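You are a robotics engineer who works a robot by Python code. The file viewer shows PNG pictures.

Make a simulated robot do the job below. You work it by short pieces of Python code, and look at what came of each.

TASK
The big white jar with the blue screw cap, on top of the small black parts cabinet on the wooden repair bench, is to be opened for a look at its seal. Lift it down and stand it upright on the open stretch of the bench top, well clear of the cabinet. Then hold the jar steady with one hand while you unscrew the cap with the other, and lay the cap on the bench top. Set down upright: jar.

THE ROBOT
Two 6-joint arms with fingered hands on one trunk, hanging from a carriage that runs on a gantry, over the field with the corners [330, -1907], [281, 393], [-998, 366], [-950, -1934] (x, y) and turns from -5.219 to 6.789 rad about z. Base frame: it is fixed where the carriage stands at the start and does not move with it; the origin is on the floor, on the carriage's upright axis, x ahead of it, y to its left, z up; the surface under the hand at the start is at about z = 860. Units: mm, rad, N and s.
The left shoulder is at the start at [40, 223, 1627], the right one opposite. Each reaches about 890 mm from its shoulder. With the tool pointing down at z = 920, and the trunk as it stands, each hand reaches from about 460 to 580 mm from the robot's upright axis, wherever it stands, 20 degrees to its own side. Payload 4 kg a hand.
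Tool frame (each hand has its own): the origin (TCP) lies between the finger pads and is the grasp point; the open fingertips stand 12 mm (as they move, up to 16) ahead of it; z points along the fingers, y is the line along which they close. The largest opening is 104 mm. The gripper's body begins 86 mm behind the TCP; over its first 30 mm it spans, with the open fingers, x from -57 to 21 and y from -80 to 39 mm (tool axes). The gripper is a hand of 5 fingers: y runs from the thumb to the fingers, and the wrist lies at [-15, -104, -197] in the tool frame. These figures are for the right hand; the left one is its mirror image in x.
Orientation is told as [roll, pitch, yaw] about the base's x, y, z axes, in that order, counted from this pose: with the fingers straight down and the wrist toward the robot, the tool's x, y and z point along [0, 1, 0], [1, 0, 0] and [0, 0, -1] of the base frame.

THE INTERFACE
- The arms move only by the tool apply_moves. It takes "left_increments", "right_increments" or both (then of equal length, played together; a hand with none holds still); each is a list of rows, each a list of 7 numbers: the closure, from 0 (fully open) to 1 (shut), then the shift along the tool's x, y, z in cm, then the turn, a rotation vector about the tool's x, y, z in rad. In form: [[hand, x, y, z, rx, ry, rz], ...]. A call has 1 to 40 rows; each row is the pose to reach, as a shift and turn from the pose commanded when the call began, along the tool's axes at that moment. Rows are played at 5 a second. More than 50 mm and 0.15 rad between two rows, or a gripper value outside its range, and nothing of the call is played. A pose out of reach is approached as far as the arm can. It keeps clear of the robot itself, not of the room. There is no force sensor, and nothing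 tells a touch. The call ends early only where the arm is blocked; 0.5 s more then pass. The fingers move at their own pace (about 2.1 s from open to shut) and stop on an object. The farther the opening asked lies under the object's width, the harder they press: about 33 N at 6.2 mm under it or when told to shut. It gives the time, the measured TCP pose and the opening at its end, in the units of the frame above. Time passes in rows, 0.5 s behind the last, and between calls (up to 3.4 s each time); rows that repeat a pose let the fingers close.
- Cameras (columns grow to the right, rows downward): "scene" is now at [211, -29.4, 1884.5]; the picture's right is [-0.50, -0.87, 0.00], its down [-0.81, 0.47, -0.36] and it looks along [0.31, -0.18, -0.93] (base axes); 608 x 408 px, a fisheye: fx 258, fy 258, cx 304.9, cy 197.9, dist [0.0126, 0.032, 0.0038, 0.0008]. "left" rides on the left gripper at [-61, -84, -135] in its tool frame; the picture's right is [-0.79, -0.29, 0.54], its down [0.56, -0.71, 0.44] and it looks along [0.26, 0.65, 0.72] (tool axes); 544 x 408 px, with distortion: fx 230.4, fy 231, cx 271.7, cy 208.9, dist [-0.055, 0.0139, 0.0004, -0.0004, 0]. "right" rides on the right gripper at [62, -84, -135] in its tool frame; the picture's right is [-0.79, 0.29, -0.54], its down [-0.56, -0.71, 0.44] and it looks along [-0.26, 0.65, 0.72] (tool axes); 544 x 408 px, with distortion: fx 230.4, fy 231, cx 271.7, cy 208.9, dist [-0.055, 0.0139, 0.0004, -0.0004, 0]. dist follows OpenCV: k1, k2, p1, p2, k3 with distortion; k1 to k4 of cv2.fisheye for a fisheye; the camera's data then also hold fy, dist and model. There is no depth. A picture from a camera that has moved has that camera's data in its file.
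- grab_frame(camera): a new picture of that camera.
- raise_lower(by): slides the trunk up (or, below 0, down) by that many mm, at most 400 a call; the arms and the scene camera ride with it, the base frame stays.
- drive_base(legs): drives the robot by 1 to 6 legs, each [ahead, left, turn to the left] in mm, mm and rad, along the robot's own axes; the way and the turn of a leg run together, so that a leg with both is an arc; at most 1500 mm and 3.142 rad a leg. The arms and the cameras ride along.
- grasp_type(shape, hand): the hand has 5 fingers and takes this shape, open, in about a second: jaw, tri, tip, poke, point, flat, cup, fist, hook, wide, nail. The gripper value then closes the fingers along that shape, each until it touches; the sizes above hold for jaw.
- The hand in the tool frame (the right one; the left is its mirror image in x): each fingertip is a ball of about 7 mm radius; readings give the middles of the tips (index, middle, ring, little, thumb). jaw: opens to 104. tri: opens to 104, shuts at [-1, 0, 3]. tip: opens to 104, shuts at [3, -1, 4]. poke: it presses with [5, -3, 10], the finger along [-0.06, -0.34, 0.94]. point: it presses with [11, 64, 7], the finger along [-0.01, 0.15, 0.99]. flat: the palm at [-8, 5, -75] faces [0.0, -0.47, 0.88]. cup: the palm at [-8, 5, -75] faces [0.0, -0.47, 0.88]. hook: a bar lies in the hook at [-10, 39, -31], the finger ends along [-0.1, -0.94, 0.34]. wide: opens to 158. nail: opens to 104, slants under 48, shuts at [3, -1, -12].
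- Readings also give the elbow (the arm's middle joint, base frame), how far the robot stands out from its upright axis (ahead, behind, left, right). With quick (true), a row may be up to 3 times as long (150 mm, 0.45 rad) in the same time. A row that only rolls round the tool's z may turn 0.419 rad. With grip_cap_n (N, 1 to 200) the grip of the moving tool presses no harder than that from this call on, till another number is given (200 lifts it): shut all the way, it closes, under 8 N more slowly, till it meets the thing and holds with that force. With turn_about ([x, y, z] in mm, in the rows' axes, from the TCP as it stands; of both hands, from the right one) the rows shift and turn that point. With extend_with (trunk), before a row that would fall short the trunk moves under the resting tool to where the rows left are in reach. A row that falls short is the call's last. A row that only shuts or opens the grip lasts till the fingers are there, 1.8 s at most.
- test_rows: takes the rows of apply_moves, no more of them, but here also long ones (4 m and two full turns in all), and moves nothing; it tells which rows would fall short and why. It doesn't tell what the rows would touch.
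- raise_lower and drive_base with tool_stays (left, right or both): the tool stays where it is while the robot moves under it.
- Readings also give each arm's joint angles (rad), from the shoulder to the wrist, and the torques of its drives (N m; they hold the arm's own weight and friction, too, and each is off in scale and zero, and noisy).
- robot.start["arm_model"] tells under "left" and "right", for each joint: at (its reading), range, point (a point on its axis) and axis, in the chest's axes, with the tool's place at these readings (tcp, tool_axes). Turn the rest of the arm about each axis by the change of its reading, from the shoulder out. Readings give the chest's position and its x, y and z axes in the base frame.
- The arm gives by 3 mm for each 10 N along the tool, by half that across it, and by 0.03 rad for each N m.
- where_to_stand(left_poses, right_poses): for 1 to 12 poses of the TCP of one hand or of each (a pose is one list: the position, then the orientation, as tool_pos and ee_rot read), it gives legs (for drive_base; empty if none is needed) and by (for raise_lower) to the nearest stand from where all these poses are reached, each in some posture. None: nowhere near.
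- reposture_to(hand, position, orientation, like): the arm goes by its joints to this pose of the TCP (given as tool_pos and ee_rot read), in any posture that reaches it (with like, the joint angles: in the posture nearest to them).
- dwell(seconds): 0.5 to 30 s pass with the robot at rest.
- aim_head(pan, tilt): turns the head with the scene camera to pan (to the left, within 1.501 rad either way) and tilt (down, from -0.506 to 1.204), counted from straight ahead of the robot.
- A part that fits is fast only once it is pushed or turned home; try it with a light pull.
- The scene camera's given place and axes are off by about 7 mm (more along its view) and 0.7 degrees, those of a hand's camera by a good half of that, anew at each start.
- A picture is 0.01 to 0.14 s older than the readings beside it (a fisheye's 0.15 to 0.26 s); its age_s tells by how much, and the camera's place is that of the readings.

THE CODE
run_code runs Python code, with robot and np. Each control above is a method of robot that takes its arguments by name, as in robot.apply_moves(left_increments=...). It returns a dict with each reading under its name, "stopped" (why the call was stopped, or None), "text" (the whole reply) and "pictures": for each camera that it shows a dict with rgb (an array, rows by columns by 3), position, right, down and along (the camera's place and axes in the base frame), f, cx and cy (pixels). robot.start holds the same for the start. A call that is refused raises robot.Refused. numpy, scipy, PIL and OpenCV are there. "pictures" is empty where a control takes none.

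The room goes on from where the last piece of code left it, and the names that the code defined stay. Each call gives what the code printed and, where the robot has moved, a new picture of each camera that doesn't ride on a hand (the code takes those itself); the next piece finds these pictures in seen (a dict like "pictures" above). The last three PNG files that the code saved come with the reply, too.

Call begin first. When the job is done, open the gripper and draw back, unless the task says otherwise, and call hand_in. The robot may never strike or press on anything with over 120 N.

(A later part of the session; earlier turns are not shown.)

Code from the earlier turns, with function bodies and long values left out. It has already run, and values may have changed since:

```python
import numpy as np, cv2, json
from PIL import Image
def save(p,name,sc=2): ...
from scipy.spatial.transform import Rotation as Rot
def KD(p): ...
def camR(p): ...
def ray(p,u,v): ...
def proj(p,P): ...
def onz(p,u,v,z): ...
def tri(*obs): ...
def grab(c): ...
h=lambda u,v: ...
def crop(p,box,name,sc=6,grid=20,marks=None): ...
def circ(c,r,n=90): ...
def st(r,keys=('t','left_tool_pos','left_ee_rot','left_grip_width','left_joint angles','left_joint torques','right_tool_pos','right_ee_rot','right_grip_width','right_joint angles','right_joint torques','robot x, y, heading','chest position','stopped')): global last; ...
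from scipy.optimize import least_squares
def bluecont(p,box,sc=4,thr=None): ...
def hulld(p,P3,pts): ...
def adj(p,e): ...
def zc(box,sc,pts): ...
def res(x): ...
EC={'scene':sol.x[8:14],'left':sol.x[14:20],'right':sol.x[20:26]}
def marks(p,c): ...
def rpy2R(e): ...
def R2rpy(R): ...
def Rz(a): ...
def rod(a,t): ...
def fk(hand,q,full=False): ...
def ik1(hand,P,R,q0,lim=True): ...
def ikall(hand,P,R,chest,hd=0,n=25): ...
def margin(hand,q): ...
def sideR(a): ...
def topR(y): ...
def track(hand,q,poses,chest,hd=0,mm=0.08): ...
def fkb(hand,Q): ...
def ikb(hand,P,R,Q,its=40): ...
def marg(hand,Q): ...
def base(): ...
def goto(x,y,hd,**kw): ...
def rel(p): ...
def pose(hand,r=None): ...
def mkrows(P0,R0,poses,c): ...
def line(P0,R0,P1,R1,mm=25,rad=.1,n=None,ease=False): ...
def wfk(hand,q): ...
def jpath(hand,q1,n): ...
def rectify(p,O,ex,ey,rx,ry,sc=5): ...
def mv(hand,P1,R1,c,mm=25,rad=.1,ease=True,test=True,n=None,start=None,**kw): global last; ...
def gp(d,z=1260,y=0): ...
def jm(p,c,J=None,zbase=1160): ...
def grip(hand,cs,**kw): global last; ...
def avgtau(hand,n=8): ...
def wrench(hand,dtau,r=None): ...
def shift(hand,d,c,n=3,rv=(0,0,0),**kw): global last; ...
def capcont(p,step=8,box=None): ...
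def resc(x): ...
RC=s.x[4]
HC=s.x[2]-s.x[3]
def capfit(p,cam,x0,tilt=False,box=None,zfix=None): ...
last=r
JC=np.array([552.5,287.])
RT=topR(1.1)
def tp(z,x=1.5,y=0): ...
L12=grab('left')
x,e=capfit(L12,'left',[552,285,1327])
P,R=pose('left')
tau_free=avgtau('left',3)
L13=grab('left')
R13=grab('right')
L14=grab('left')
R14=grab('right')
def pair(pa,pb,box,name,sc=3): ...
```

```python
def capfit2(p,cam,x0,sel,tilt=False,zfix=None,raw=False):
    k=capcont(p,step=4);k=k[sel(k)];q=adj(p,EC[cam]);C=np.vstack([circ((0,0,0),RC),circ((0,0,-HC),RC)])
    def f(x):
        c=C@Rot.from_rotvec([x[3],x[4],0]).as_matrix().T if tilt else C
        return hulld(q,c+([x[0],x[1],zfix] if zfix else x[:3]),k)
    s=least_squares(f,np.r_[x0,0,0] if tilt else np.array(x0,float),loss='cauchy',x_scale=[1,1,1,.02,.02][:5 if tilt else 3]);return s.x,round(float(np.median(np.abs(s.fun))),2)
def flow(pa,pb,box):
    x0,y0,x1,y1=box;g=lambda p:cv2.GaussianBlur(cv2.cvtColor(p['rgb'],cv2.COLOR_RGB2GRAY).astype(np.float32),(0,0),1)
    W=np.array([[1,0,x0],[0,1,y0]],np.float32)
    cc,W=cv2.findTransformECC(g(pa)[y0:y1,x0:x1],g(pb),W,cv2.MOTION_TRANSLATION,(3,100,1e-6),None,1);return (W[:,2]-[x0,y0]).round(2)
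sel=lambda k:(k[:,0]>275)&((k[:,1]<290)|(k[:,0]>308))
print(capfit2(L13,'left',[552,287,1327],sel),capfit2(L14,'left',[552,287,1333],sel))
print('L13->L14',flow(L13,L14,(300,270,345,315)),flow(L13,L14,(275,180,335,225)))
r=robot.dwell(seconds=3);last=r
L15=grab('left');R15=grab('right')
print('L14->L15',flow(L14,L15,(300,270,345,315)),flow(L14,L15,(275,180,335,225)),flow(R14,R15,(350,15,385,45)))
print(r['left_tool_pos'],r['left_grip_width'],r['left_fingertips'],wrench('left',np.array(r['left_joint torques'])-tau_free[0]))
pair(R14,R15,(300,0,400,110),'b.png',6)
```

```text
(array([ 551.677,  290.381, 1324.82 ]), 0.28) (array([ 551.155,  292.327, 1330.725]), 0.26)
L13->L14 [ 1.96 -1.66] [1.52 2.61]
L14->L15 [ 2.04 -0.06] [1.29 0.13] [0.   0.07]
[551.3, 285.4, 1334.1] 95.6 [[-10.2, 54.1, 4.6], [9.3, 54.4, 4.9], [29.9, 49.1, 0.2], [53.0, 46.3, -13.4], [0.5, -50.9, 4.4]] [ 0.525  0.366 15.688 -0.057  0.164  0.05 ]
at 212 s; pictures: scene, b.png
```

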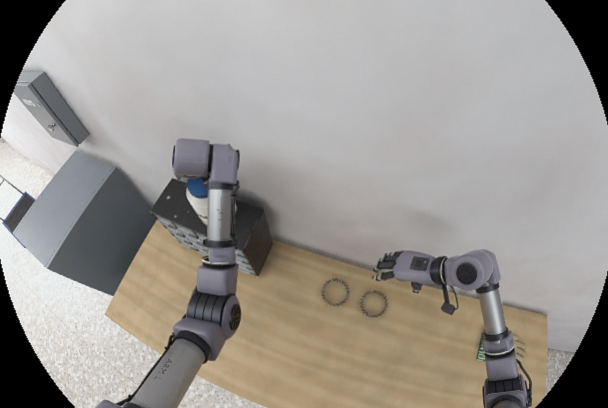

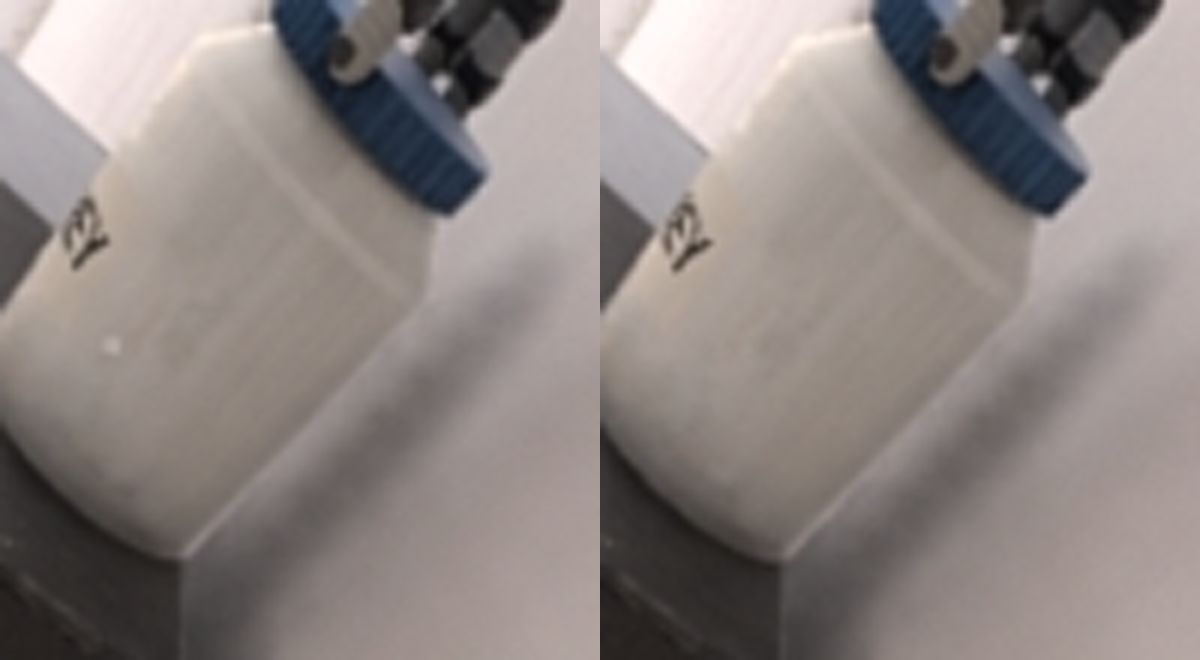

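```python
for i in range(2):
    r=shift('left',[0,0,-4.5],1,n=3);print(wrench('left',np.array(r['left_joint torques'])-tau_free[0]),r['left_fingertips'])
R16=grab('right');L16=grab('left')
print(flow(R13,R16,(295,35,345,100)),flow(R15,R16,(295,35,345,100)))
print(capfit2(L16,'left',[552,287,1327],sel))
pair(R13,R16,(280,0,400,110),'b.png',5)
```

```text
left [552.1, 285.8, 1330.2] [0.005, 0.003, 1.096] w 96.1 tau [27.87, 0.27, -0.24, 11.36, -2.55, 1.85, 0.09] None
[ 0.392  1.918 14.681 -0.445  0.14  -0.108] [[-10.2, 54.1, 4.6], [9.8, 52.2, 5.6], [29.9, 49.1, 0.2], [53.0, 46.3, -13.4], [0.5, -50.9, 4.4]]
left [552.6, 286.3, 1328.8] [0.005, 0.004, 1.096] w 96.1 tau [23.24, -1.54, -0.37, 9.09, -1.67, 1.21, 0.03] None
[-0.695 -1.752  7.236  0.076 -0.183 -0.114] [[-10.2, 54.1, 4.6], [9.8, 52.2, 5.6], [29.9, 49.1, 0.2], [53.0, 46.3, -13.4], [0.6, -50.6, 4.6]]
[ 0.77 -0.61] [-0.33  1.31]
(array([ 552.15 ,  292.958, 1325.676]), 0.28)
at 216 s; pictures: scene, b.png
```

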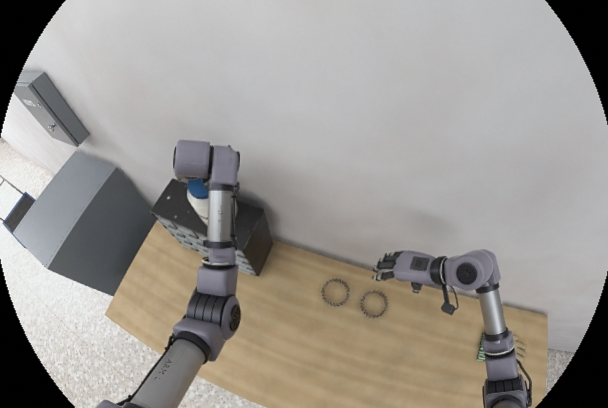

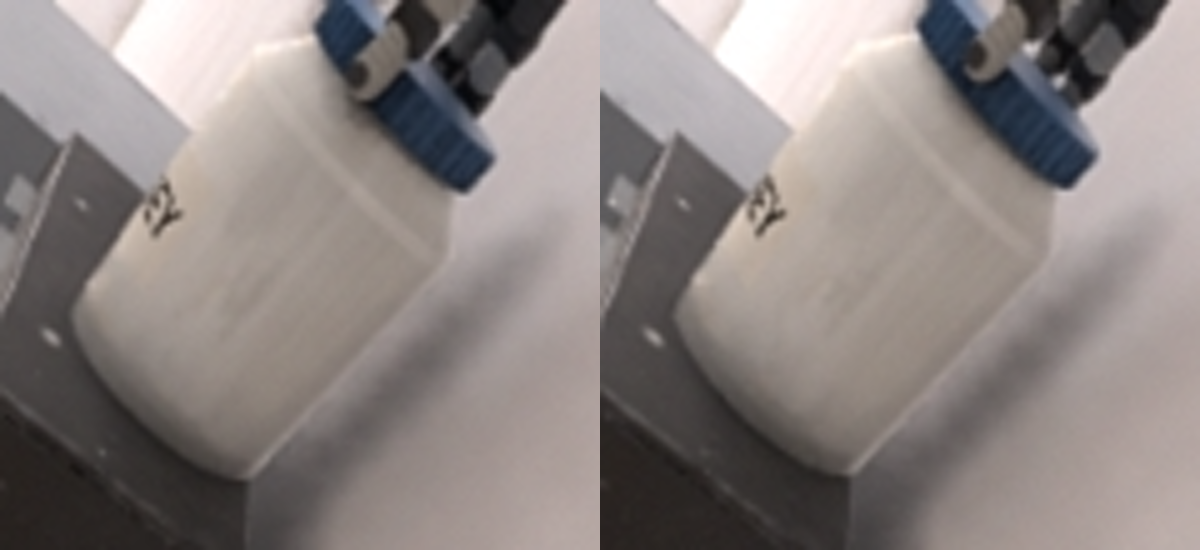

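```python
r=shift('left',[0,0,-4],1,n=3);print(wrench('left',np.array(r['left_joint torques'])-tau_free[0]))
grip('left',[.42,.36,.3,.22,.22])
mv('left',tp(1392)+[-15,0,0],RT,0.22,mm=15)
L17=grab('left');print(capfit(L17,'left',[552,285,1327]),capfit2(L17,'left',[552,287,1327],lambda k:k[:,0]>285))
save(L17,'a.png')
```

```text
left [552.6, 288.2, 1327.4] [0.005, 0.007, 1.094] w 95.8 tau [19.75, -2.53, -0.45, 6.88, -0.62, 1.07, 0.09] None
[ 1.358 -1.923  0.352  0.049 -0.313 -0.154]
left w 123.7 [[-11.9, 66.9, -3.1], [10.3, 67.7, -2.0], [31.7, 69.5, -5.0], [56.4, 63.9, -24.5], [-0.3, -69.0, -4.2]] [551.8, 286.6, 1321.7] [0.005, -0.001, 1.095] tau [19.06, -1.41, -0.38, 6.81, -1.27, 0.68, 0.04] None
left [540.0, 287.1, 1390.8] [0.001, 0.001, 1.1] w 123.7 q [0.785, -0.134, 0.0, 1.485, -0.56, -1.756, 0.567] tau [19.9, -0.2, -0.5, 5.38, -0.96, 0.58, -0.02] chest [48.5, -197.9, 1611.3] None
(array([ 552.436,  293.916, 1326.935]), 0.49) (array([ 552.369,  293.85 , 1327.169]), 0.33)
at 225 s; pictures: scene, a.png
```

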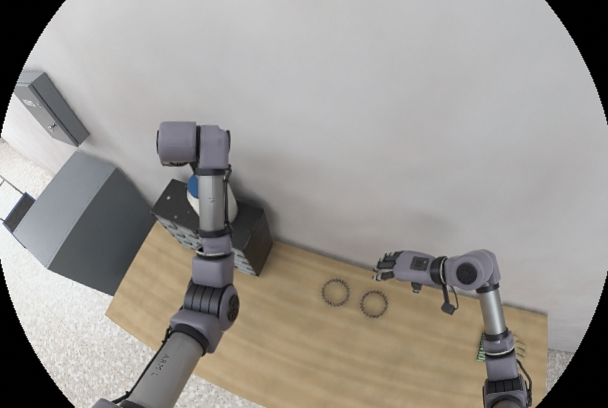

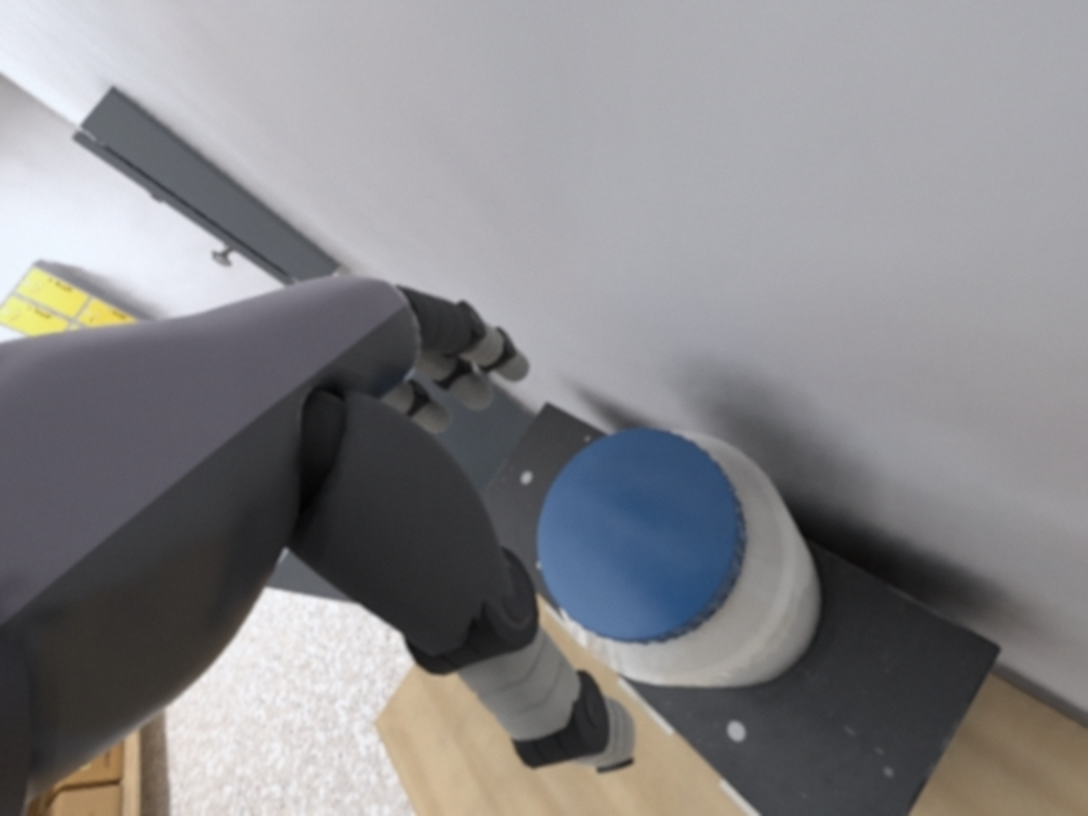

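```python
JC=np.array([552.4,293.9])
grip('left',[.39,.39,.39])
L18=adj(grab('left'),EC['left']);P,R=pose('left')
im,f=rectify(L18,P,R[:,2],R[:,1],(-80,30),(-100,0),8)
tip=last['left_fingertips'][4];cv2.circle(im,f(tip[2],tip[1]),3,(0,255,0),-1)
Image.fromarray(im).save('a.png')
crop(L18,(190,250,340,400),'b.png',6,20,[(proj(L18,P+np.array(last['left_fingertips'])@R.T),(0,255,0))])
R18=grab('right');save(R18,'c.png')
```

```text
left w 97.0 [[-10.0, 54.1, 4.3], [9.4, 55.1, 4.2], [31.6, 55.6, 0.2], [54.4, 51.8, -16.8], [0.1, -57.0, 2.0]] [540.0, 287.0, 1390.5] [0.001, 0.001, 1.1] tau [19.58, -0.72, -0.38, 5.74, -1.03, 0.63, 0.0] None
at 231 s; pictures: scene, a.png, b.png, c.png
```

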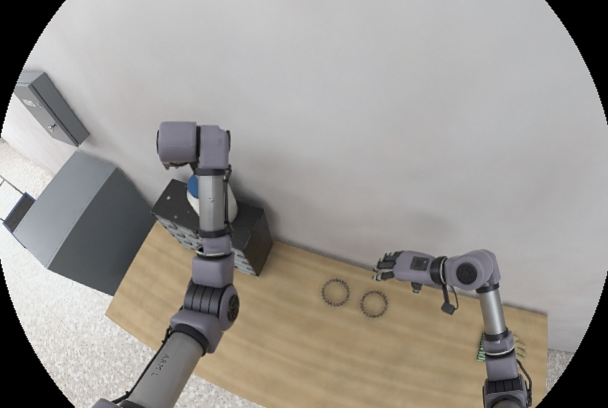

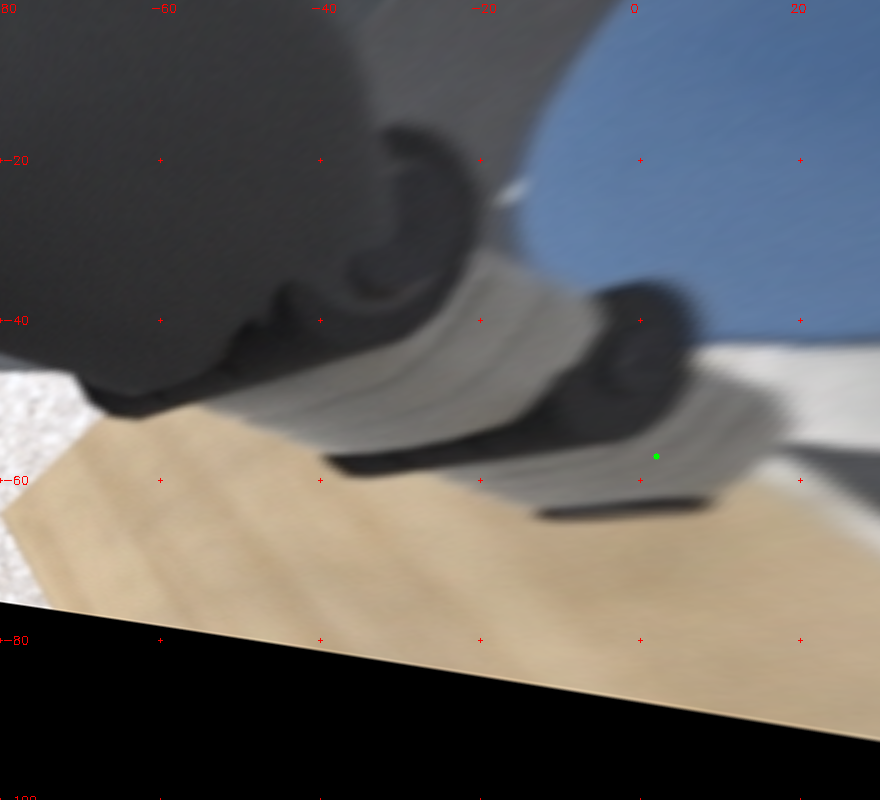

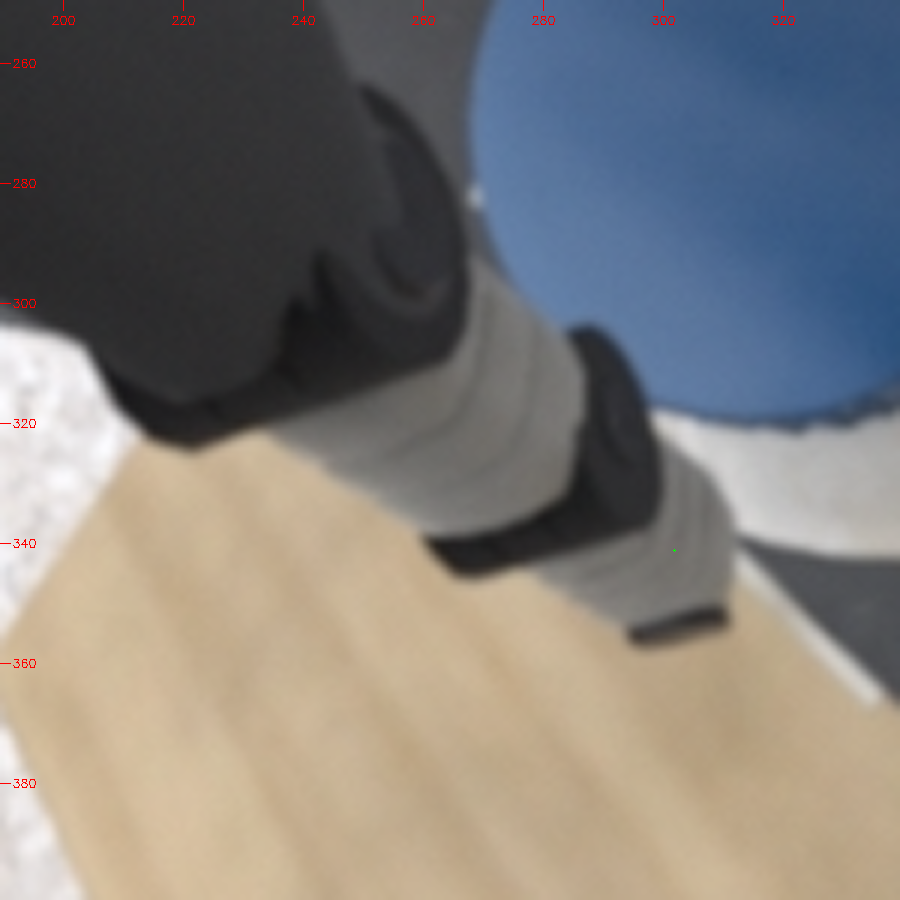

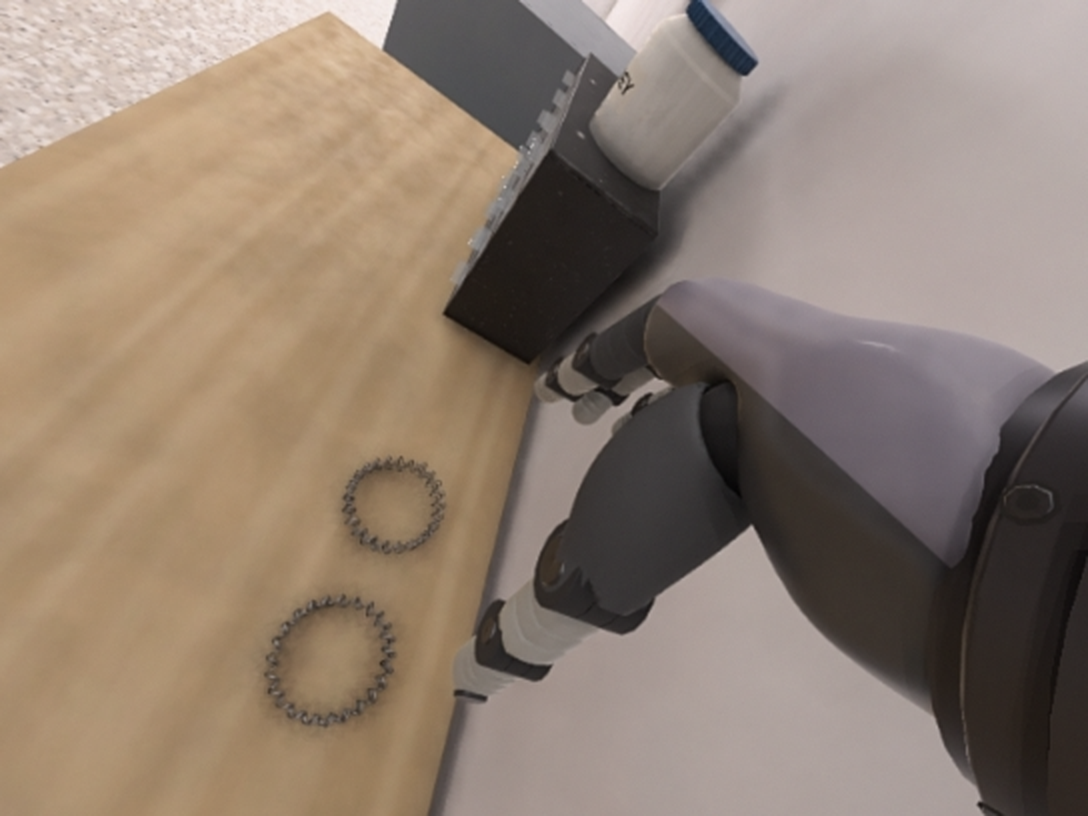

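```python
grip('left',[.22,.22])
mv('left',tp(1350,1.5,2),RT,0.22,mm=12)
mv('left',tp(1315,1.5,2),RT,0.22,mm=6)
tau_free=avgtau('left',2)
grip('left',[.28,.33,1,1,1])
print(wrench('left',np.array(last['left_joint torques'])-tau_free[0]))
L19=grab('left');R19=grab('right')
for i in range(3):
    r=shift('left',[0,0,4],1,n=3);print(wrench('left',np.array(r['left_joint torques'])-tau_free[0]),r['left_fingertips'])
L20=grab('left');R20=grab('right')
print(capfit2(L19,'left',[552,292,1327],sel),capfit2(L20,'left',[552,292,1333],sel))
pair(L19,L20,(200,150,420,400),'a.png');pair(R19,R20,(280,0,400,110),'b.png',5)
```

```text
left w 121.4 [[-12.0, 67.8, -1.8], [9.9, 69.2, -0.9], [31.8, 68.7, -5.4], [56.4, 63.2, -24.4], [-0.1, -68.9, -3.7]] [540.0, 287.0, 1390.5] [0.001, 0.001, 1.1] tau [19.53, -0.82, -0.44, 5.75, -1.03, 0.64, 0.0] None
left [552.2, 289.3, 1351.9] [0.001, 0.001, 1.1] w 121.4 q [0.744, -0.129, 0.0, 1.412, -0.55, -1.653, 0.623] tau [19.8, -0.6, -0.51, 5.95, -1.06, 0.52, -0.01] chest [48.5, -197.9, 1611.3] None
left [553.1, 291.8, 1315.1] [0.001, 0.003, 1.1] w 121.4 q [0.691, -0.122, 0.0, 1.374, -0.541, -1.574, 0.663] tau [18.68, -0.96, -0.39, 6.89, -1.17, 0.66, -0.02] chest [48.5, -197.9, 1611.3] None
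left w 85.4 [[-10.0, 50.8, 2.6], [10.4, 52.7, 4.3], [30.1, 46.2, 0.6], [51.6, 45.3, -14.4], [2.1, -50.8, 2.1]] [553.1, 290.1, 1313.9] [0.0, 0.001, 1.098] tau [17.95, 0.97, -0.39, 6.24, -1.55, 0.85, 0.03] None
[-2.131  2.278 -2.958  0.394 -0.67  -0.13 ]
left [553.0, 290.4, 1315.4] [0.002, 0.002, 1.094] w 86.1 tau [22.48, 1.02, -0.42, 8.38, -1.98, 0.8, 0.13] None
[-1.033  2.635  5.621 -0.44   0.064  0.058] [[-9.8, 51.8, 2.4], [10.4, 52.7, 4.3], [30.5, 45.0, 0.7], [51.6, 45.3, -14.4], [-0.1, -52.8, 2.5]]
left [550.3, 290.2, 1316.4] [0.002, 0.005, 1.1] w 86.9 tau [28.77, -0.31, -0.44, 11.86, -2.69, 1.89, 0.2] None
[ 0.546 -0.459 15.767 -0.091  0.12   0.096] [[-9.8, 51.8, 2.4], [10.4, 52.7, 4.3], [29.3, 44.4, 1.0], [51.6, 45.3, -14.4], [-1.0, -51.8, 3.1]]
left [552.6, 291.2, 1324.5] [0.002, 0.005, 1.1] w 87.2 tau [28.38, -0.15, -0.46, 11.65, -2.85, 2.09, 0.15] None
[ 0.667 -0.491 14.665  0.316  0.015  0.107] [[-9.8, 51.8, 2.4], [10.4, 52.7, 4.3], [30.2, 44.8, 0.0], [51.6, 45.3, -14.4], [-1.0, -51.8, 3.1]]
(array([ 552.574,  296.358, 1326.021]), 0.31) (array([ 552.178,  297.667, 1336.026]), 0.33)
at 246 s; pictures: scene, a.png, b.png
```

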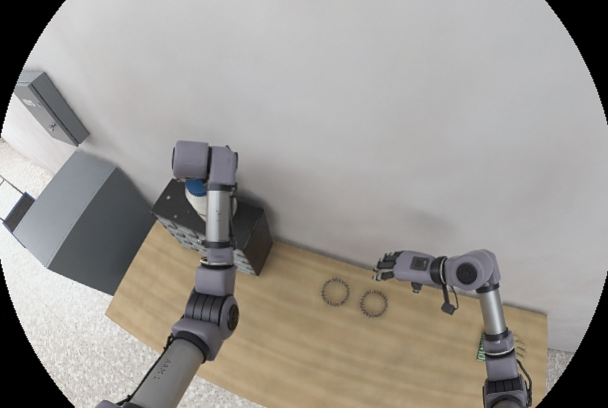

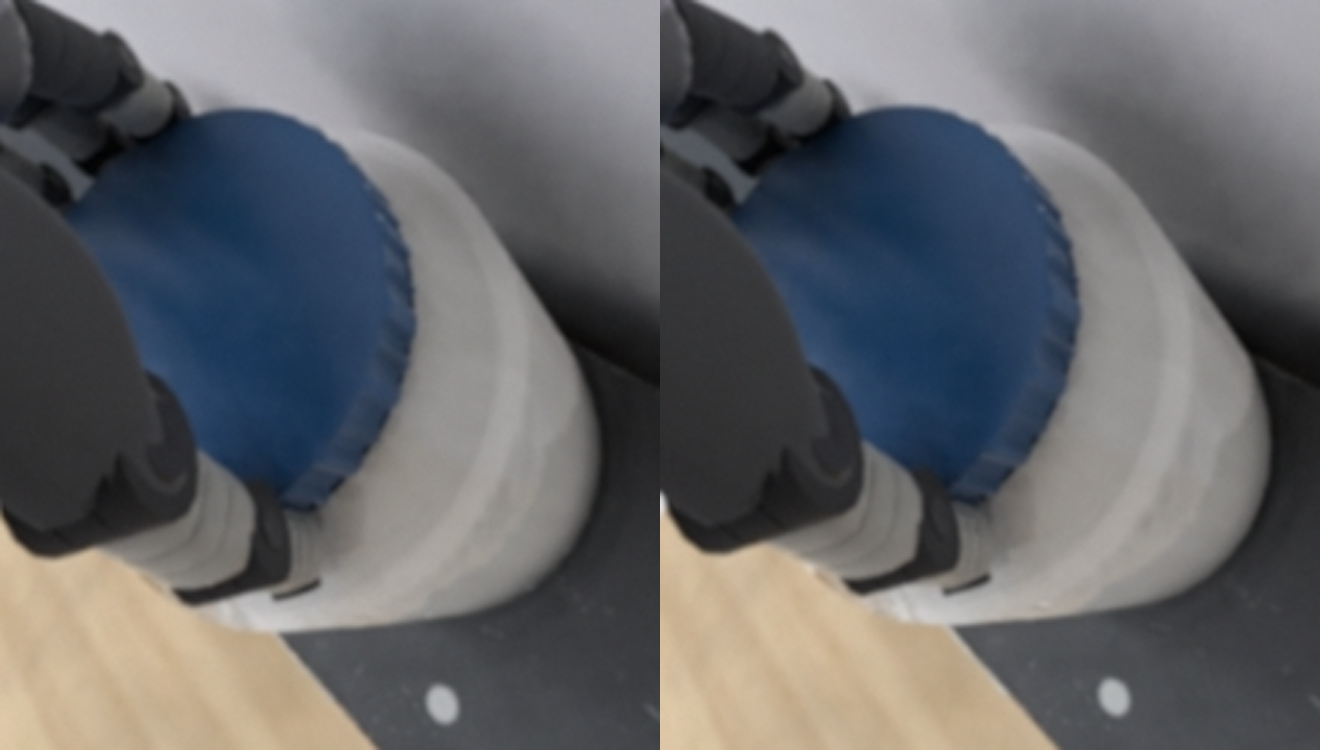

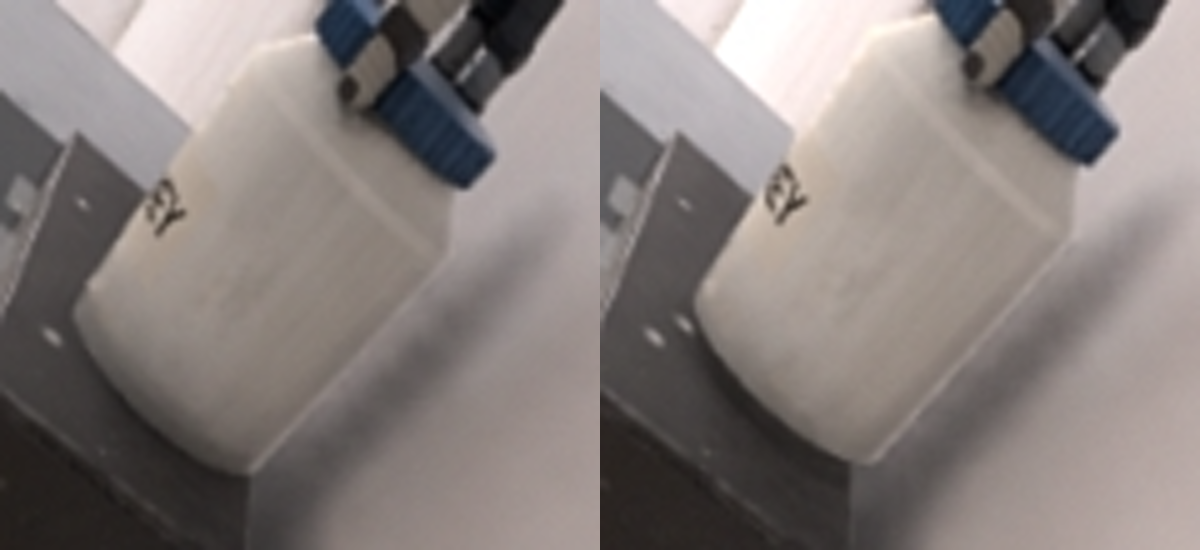

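```python
def inhand(p=None):
    p=p or grab('left');P,R=pose('left')
    x,e=capfit2(p,'left',P+[0,5,11],sel);return (R.T@(x-P)).round(1),e,p
print(inhand(L20)[:2])
r=shift('left',[-38,0,0],1,n=10);print(wrench('left',np.array(r['left_joint torques'])-tau_free[0]),r['left_fingertips'])
a=inhand();print(a[:2]);L21=a[2]
for i in range(2):
    last=robot.dwell(seconds=10);a=inhand();print(a[:2],last['left_grip_width'],last['left_fingertips'])
L22=a[2];R22=grab('right')
pair(L21,L22,(200,150,420,400),'a.png');pair(R20,R22,(270,0,390,110),'b.png',5)
```

```text
(array([  3.3,   5.5, -11.5]), 0.33)
left [514.7, 292.1, 1326.3] [-0.002, -0.001, 1.099] w 86.4 tau [26.69, 0.67, -0.39, 11.45, -2.58, 2.0, 0.16] None
[-2.447  0.427 12.943  0.108 -0.621 -0.212] [[-9.8, 51.8, 2.4], [10.4, 52.7, 4.3], [30.6, 44.1, -0.5], [51.6, 45.3, -14.4], [0.4, -52.2, 2.8]]
(array([ 1. ,  3.8, -9.4]), 0.26)
(array([ 1.2,  4.1, -9. ]), 0.31) 86.4 [[-9.8, 51.8, 2.4], [10.4, 52.7, 4.3], [30.0, 44.8, -0.1], [51.6, 45.3, -14.4], [0.4, -52.2, 2.8]]
(array([ 1.1,  4.3, -8.6]), 0.32) 86.4 [[-9.8, 51.8, 2.4], [10.4, 52.7, 4.3], [30.1, 43.0, 1.2], [51.6, 45.3, -14.4], [0.4, -52.2, 2.8]]
at 272 s; pictures: scene, a.png, b.png
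```

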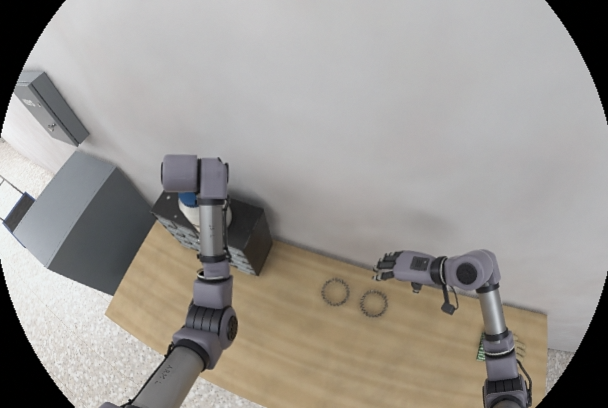

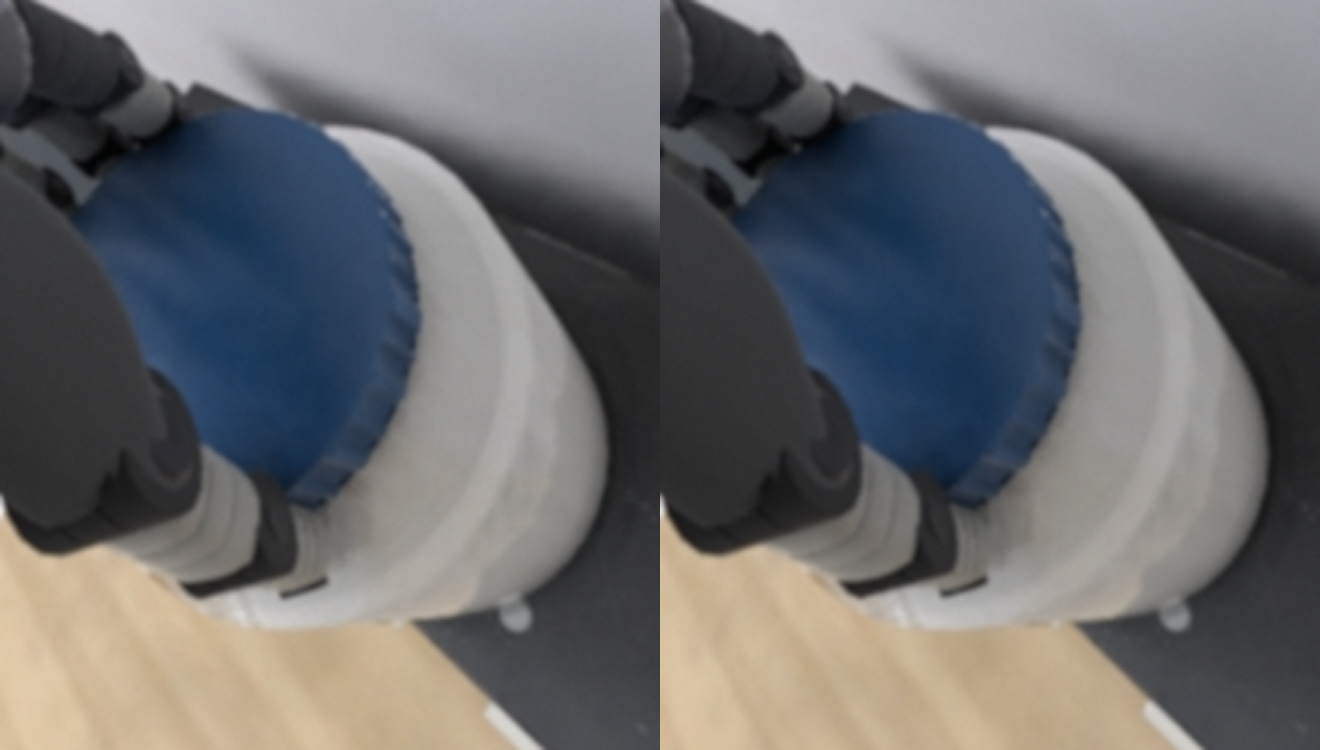

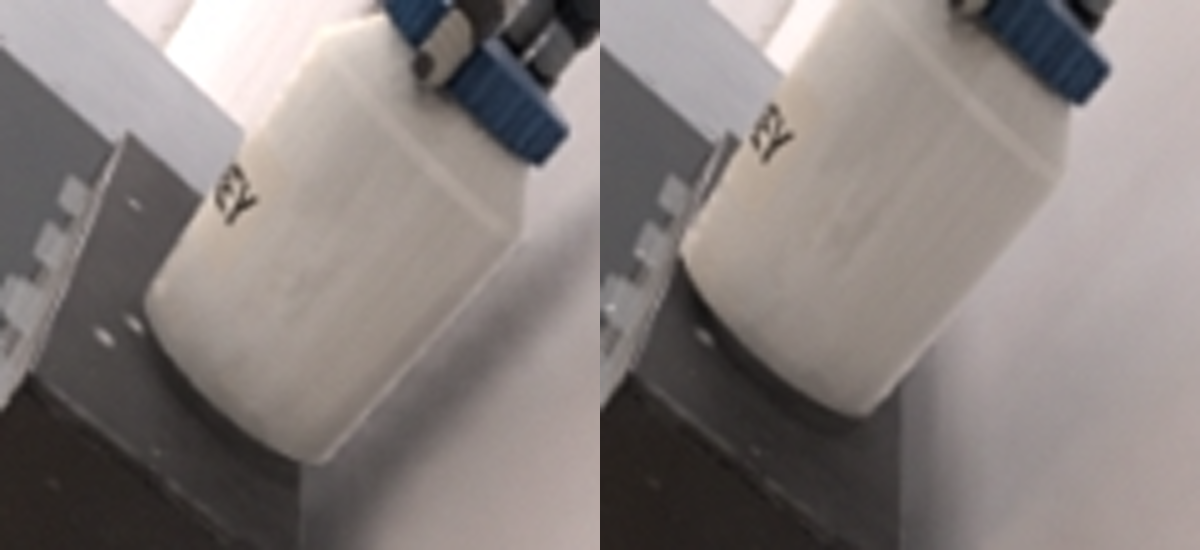

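```python
P0,R0=pose('left');hd=base()[2];ch=np.array(last['chest position'])
A1=P0+[0,0,10];A2=np.array([335,270,P0[2]+8]);A3=np.array([300,215,864+160+30])
path1=line(P0,R0,A1,R0,n=3)+line(A1,R0,A2,R0,n=22,ease=True)
path2=line(A2,R0,A3,R0,n=30,ease=True)
qs=track('left',np.array(last['left_joint angles']),path1+path2,ch,hd,mm=0.02);print(len(qs),len(path1+path2))
for q in qs[::6]+qs[-1:]:
    pts=fk('left',q,True)[2]@Rz(hd).T+ch;print(q,round(margin('left',q),2),'elb',pts[3].round(),'wr',pts[5].round())
```

```text
55 55
[ 0.625 -0.106  0.     1.563 -0.529 -1.673  0.594] 0.3 elb [ 233.   68. 1352.] wr [ 453.  205. 1527.]
[ 0.605 -0.102  0.     1.629 -0.529 -1.711  0.569] 0.3 elb [ 227.   67. 1347.] wr [ 439.  204. 1534.]
[ 0.47  -0.077  0.     1.881 -0.515 -1.809  0.503] 0.2 elb [ 190.   62. 1319.] wr [ 376.  196. 1533.]
[ 0.32  -0.023  0.     2.14  -0.474 -1.913  0.464] 0.09 elb [ 141.   64. 1295.] wr [ 305.  187. 1532.]
[ 0.252  0.014  0.     2.246 -0.443 -1.957  0.466] 0.05 elb [ 116.   69. 1286.] wr [ 274.  184. 1532.]
[ 0.173 -0.009  0.     2.236 -0.452 -1.87   0.494] 0.14 elb [  94.   52. 1278.] wr [ 270.  178. 1505.]
[-0.008 -0.061  0.     2.169 -0.476 -1.633  0.573] 0.34 elb [  42.   14. 1268.] wr [ 262.  165. 1435.]
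[-0.166 -0.102  0.     2.015 -0.515 -1.343  0.694] 0.3 elb [  -4.  -17. 1269.] wr [ 251.  148. 1348.]
[-0.237 -0.114  0.     1.837 -0.566 -1.123  0.819] 0.29 elb [ -25.  -30. 1272.] wr [ 242.  134. 1278.]
[-0.251 -0.115  0.     1.756 -0.593 -1.043  0.876] 0.29 elb [ -30.  -32. 1273.] wr [ 239.  129. 1251.]
[-0.251 -0.115  0.     1.756 -0.593 -1.043  0.876] 0.29 elb [ -30.  -32. 1273.] wr [ 239.  129. 1251.]
at 272 s; pictures: none, as the robot has not moved
```

```python
A1=P0+[0,0,8];A2=np.array([345,295,P0[2]+6]);A3=np.array([320,295,864+160+32])
path1=line(P0,R0,A1,R0,n=3)+line(A1,R0,A2,R0,n=18,ease=True)
path2=line(A2,R0,A3,R0,n=19,ease=True)
rows=mkrows(P0,R0,path1+path2,1)
t=robot.test_rows(left_increments=rows)['text'];print(t)
if t.startswith('every row'):
    r=robot.apply_moves(left_increments=rows);st(r)
    a=inhand();print(a[:2],r['left_fingertips']);L23=a[2];R23=grab('right')
    pair(L22,L23,(200,150,420,400),'a.png');save(R23,'b.png')
```

```text
every row is in reach
left fingertips at the last pose, as now bent (base frame): [[353.0, 336.0, 1052.0], [336.0, 345.0, 1051.0], [314.0, 347.0, 1055.0], [294.0, 359.0, 1069.0], [297.0, 248.0, 1052.0]]
t 282.5
left_tool_pos [320.3, 294.4, 1055.1]
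left_ee_rot [-0.002, -0.001, 1.099]
left_grip_width 86.5
left_joint angles [-0.119, 0.091, 0.0, 1.644, -0.398, -1.073, 0.894]
left_joint torques [12.66, 5.25, -0.49, 13.5, -3.11, 1.57, 0.17]
right_tool_pos [494.4, -294.9, 1239.4]
right_ee_rot [0.003, -0.001, 1.457]
right_grip_width 98.0
right_joint angles [0.003, 0.7, 0.0, 1.911, -1.918, 1.41, 2.286]
right_joint torques [9.21, 6.34, 0.67, 6.5, 1.58, -0.67, 0.19]
robot x, y, heading [49.1, -200.4, 0.35]
chest position [48.3, -198.4, 1611.6]
stopped None
(array([ 2.2,  6.7, -6.4]), 0.41) [[-10.0, 51.6, 2.5], [10.4, 52.7, 4.3], [30.1, 43.0, 1.2], [51.6, 45.3, -14.4], [0.4, -52.2, 2.8]]
at 283 s; pictures: scene, a.png, b.png
```

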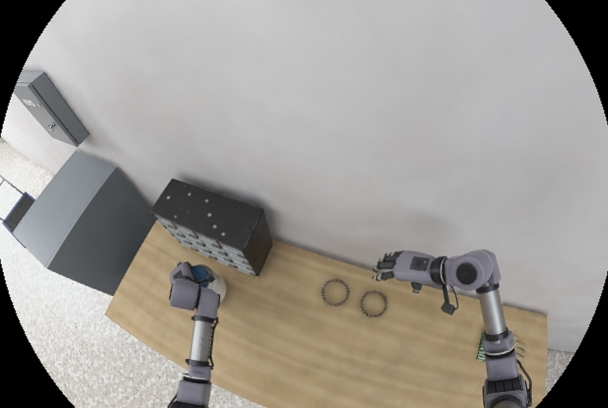

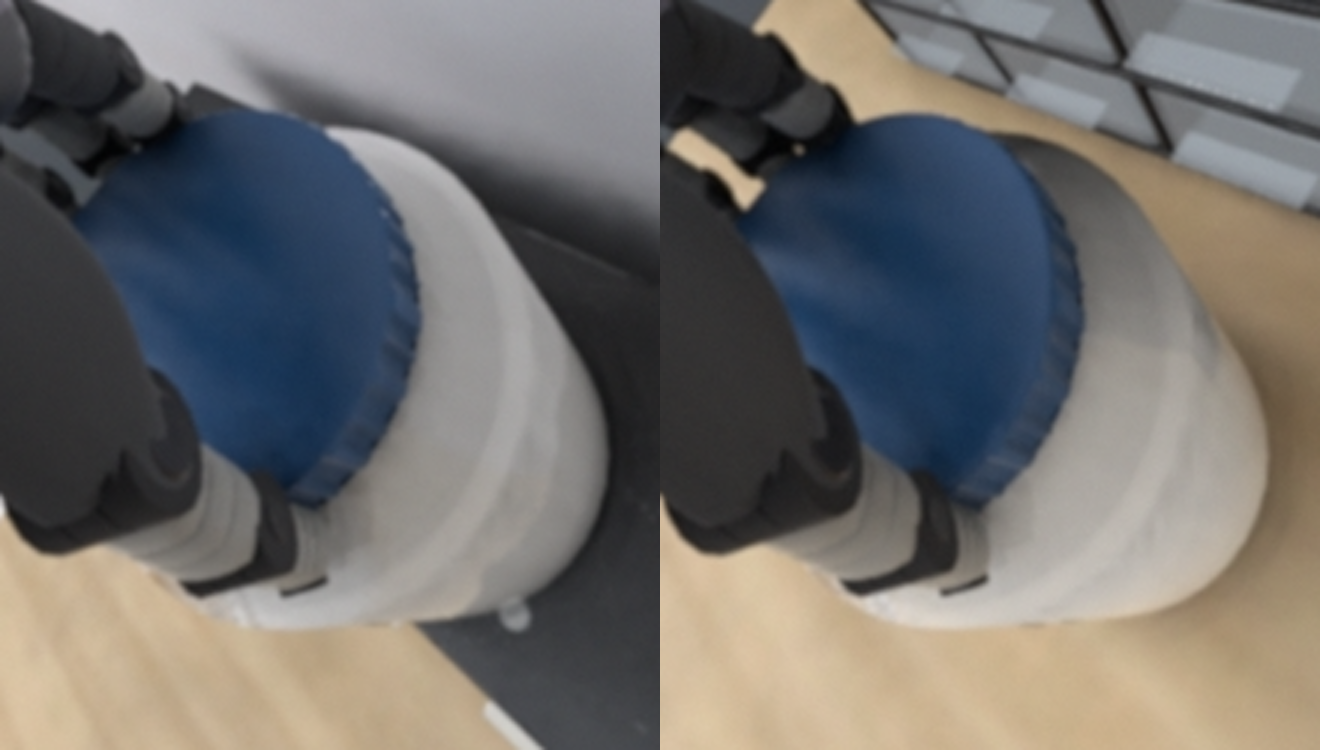

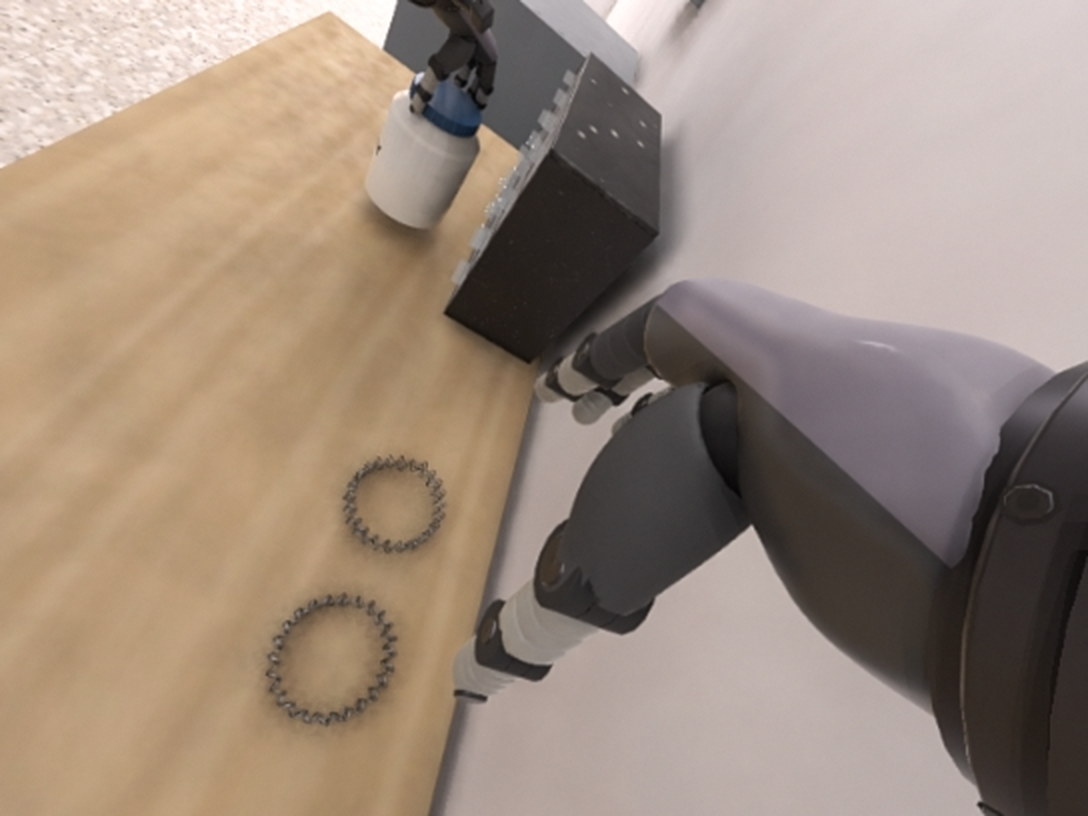

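```python
r=shift('left',[0,0,-16],1,n=4)
b=base();r=goto(b[0]-65,b[1]-490,b[2])
a=inhand();print(a[:2],r['left_fingertips'],r['left_grip_width']);L24=a[2];R24=grab('right')
pair(L23,L24,(200,150,420,400),'a.png');save(R24,'b.png')
```

```text
left [320.8, 293.3, 1039.7] [-0.003, -0.001, 1.099] w 86.5 tau [12.79, 5.16, -0.34, 13.58, -3.05, 1.46, 0.14] None
t 304.0
robot x, y, heading [-15.2, -680.6, 0.354]
chest position [-17.2, -682.9, 1611.6]
left_tool_pos [255.1, -188.0, 1040.2]
right_tool_pos [429.7, -776.7, 1238.4]
stopped None
(array([ 2.4,  3.9, -6. ]), 0.31) [[-10.0, 51.6, 2.5], [10.4, 52.7, 4.3], [30.1, 43.0, 1.2], [51.6, 45.3, -14.4], [0.4, -52.2, 2.8]] 86.4
at 305 s; pictures: scene, a.png, b.png
```

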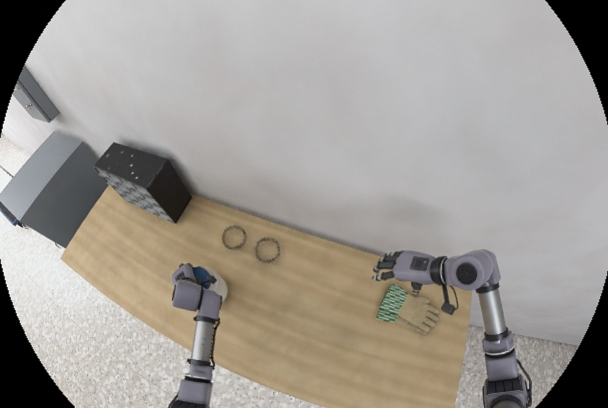

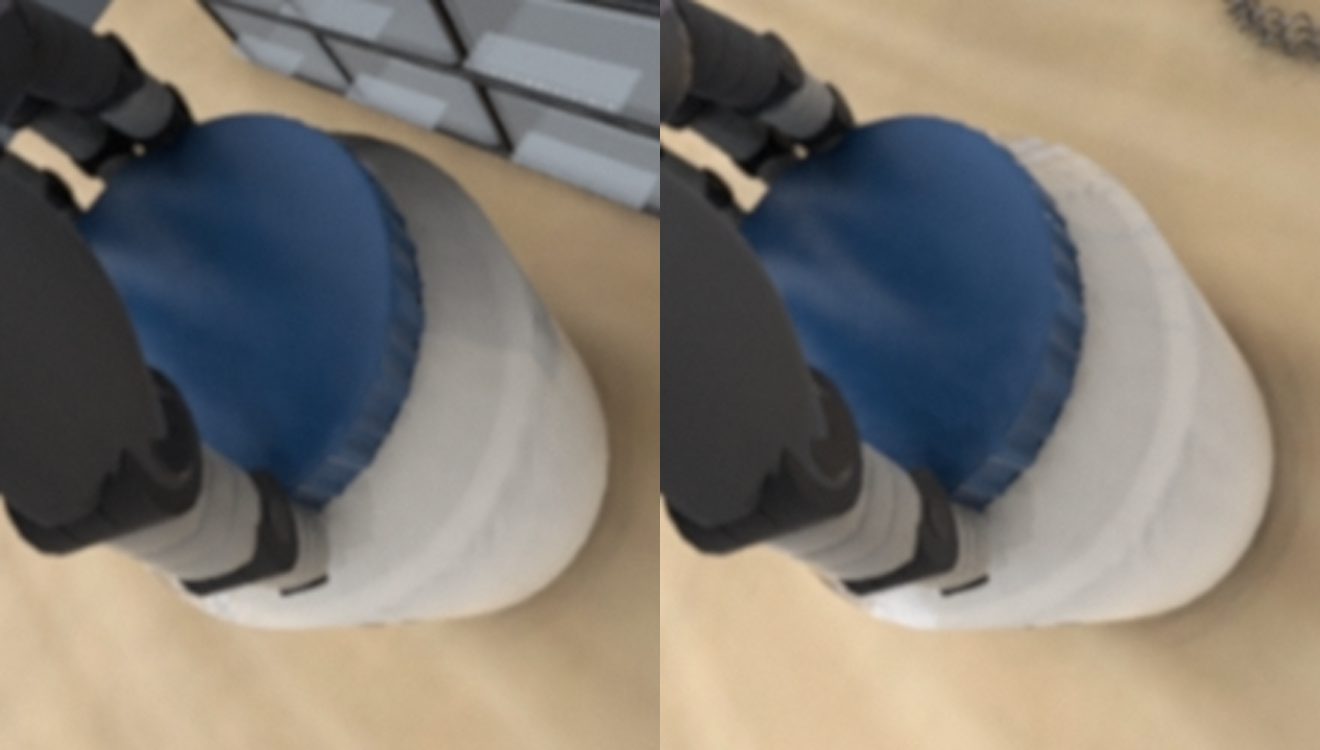

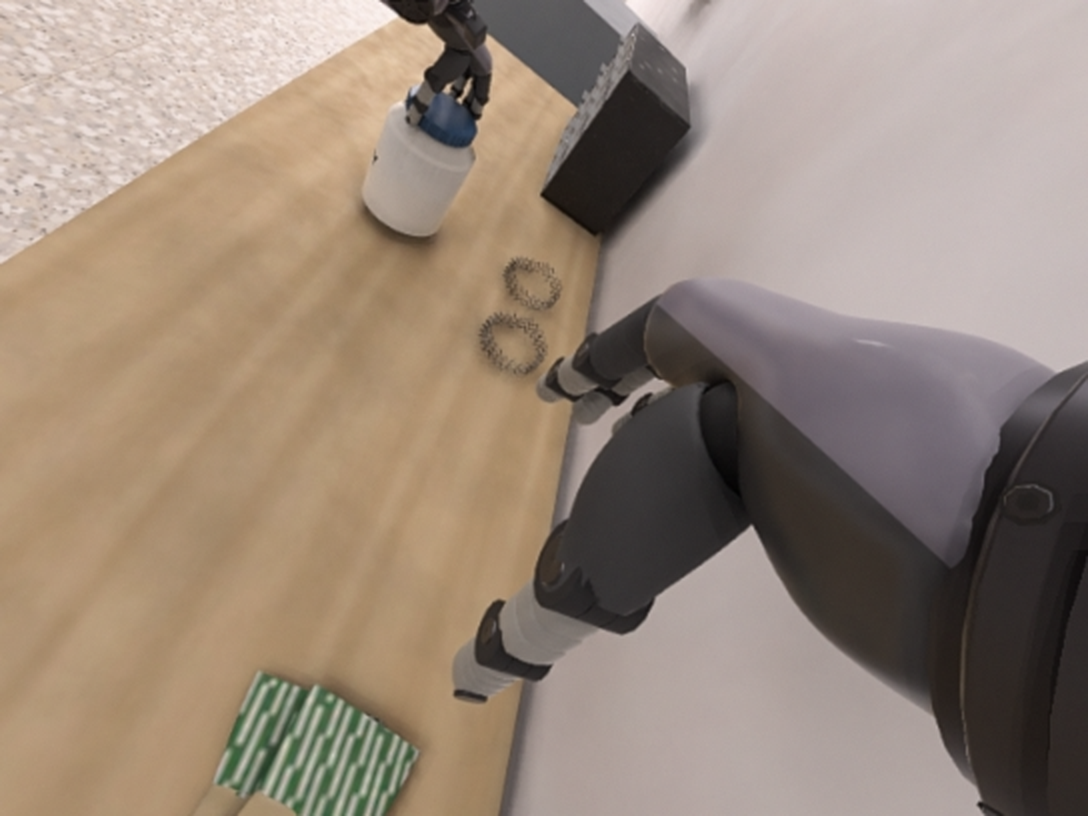

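```python
tl=np.array(last['left_joint torques'])
r=shift('left',[0,0,-8],1,n=4);print(wrench('left',np.array(r['left_joint torques'])-tl))
for i in range(7):
    r=shift('left',[0,0,-3],1,n=2);w=wrench('left',np.array(r['left_joint torques'])-tl);print(w)
    if w[2]<-12: break
R25=grab('right');pair(R24,R25,(160,20,270,140),'b.png',5)
```

```text
left [255.3, -189.1, 1033.2] [-0.001, -0.002, 1.101] w 86.4 tau [13.15, 5.01, -0.42, 13.42, -2.99, 1.51, 0.16] None
[-0.06  -0.309  0.722 -0.144  0.047 -0.001]
left [254.2, -188.6, 1029.9] [-0.001, -0.002, 1.101] w 86.5 tau [13.11, 5.08, -0.42, 13.51, -3.01, 1.49, 0.15] None
[-0.452 -0.35   1.16  -0.181  0.018 -0.032]
left [254.5, -187.5, 1025.8] [-0.001, -0.002, 1.101] w 86.9 tau [13.18, 4.95, -0.45, 13.38, -2.98, 1.49, 0.15] None
[ 0.184 -0.348  0.642 -0.152  0.111  0.018]
left [254.9, -187.6, 1022.5] [-0.001, -0.002, 1.101] w 86.9 tau [12.89, 4.83, -0.42, 13.19, -3.03, 1.55, 0.18] None
[ 0.028 -0.792 -0.272  0.142 -0.034  0.072]
left [255.3, -188.2, 1019.9] [-0.001, -0.004, 1.101] w 86.8 tau [12.01, 5.17, -0.45, 12.16, -2.73, 1.41, 0.15] None
[-0.359  1.054 -3.001 -0.14  -0.15  -0.079]
left [256.1, -189.1, 1020.3] [-0.003, -0.005, 1.1] w 86.4 tau [10.29, 4.54, -0.5, 9.75, -2.27, 1.19, 0.15] None
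[  1.369   1.874 -10.562   0.233  -0.098   0.099]
left [255.7, -188.5, 1019.8] [-0.004, -0.007, 1.102] w 86.7 tau [9.13, 4.86, -0.46, 8.41, -1.83, 0.95, 0.04] None
[  0.941   4.065 -13.768  -0.246  -0.136  -0.16 ]
at 315 s; pictures: scene, b.png
```

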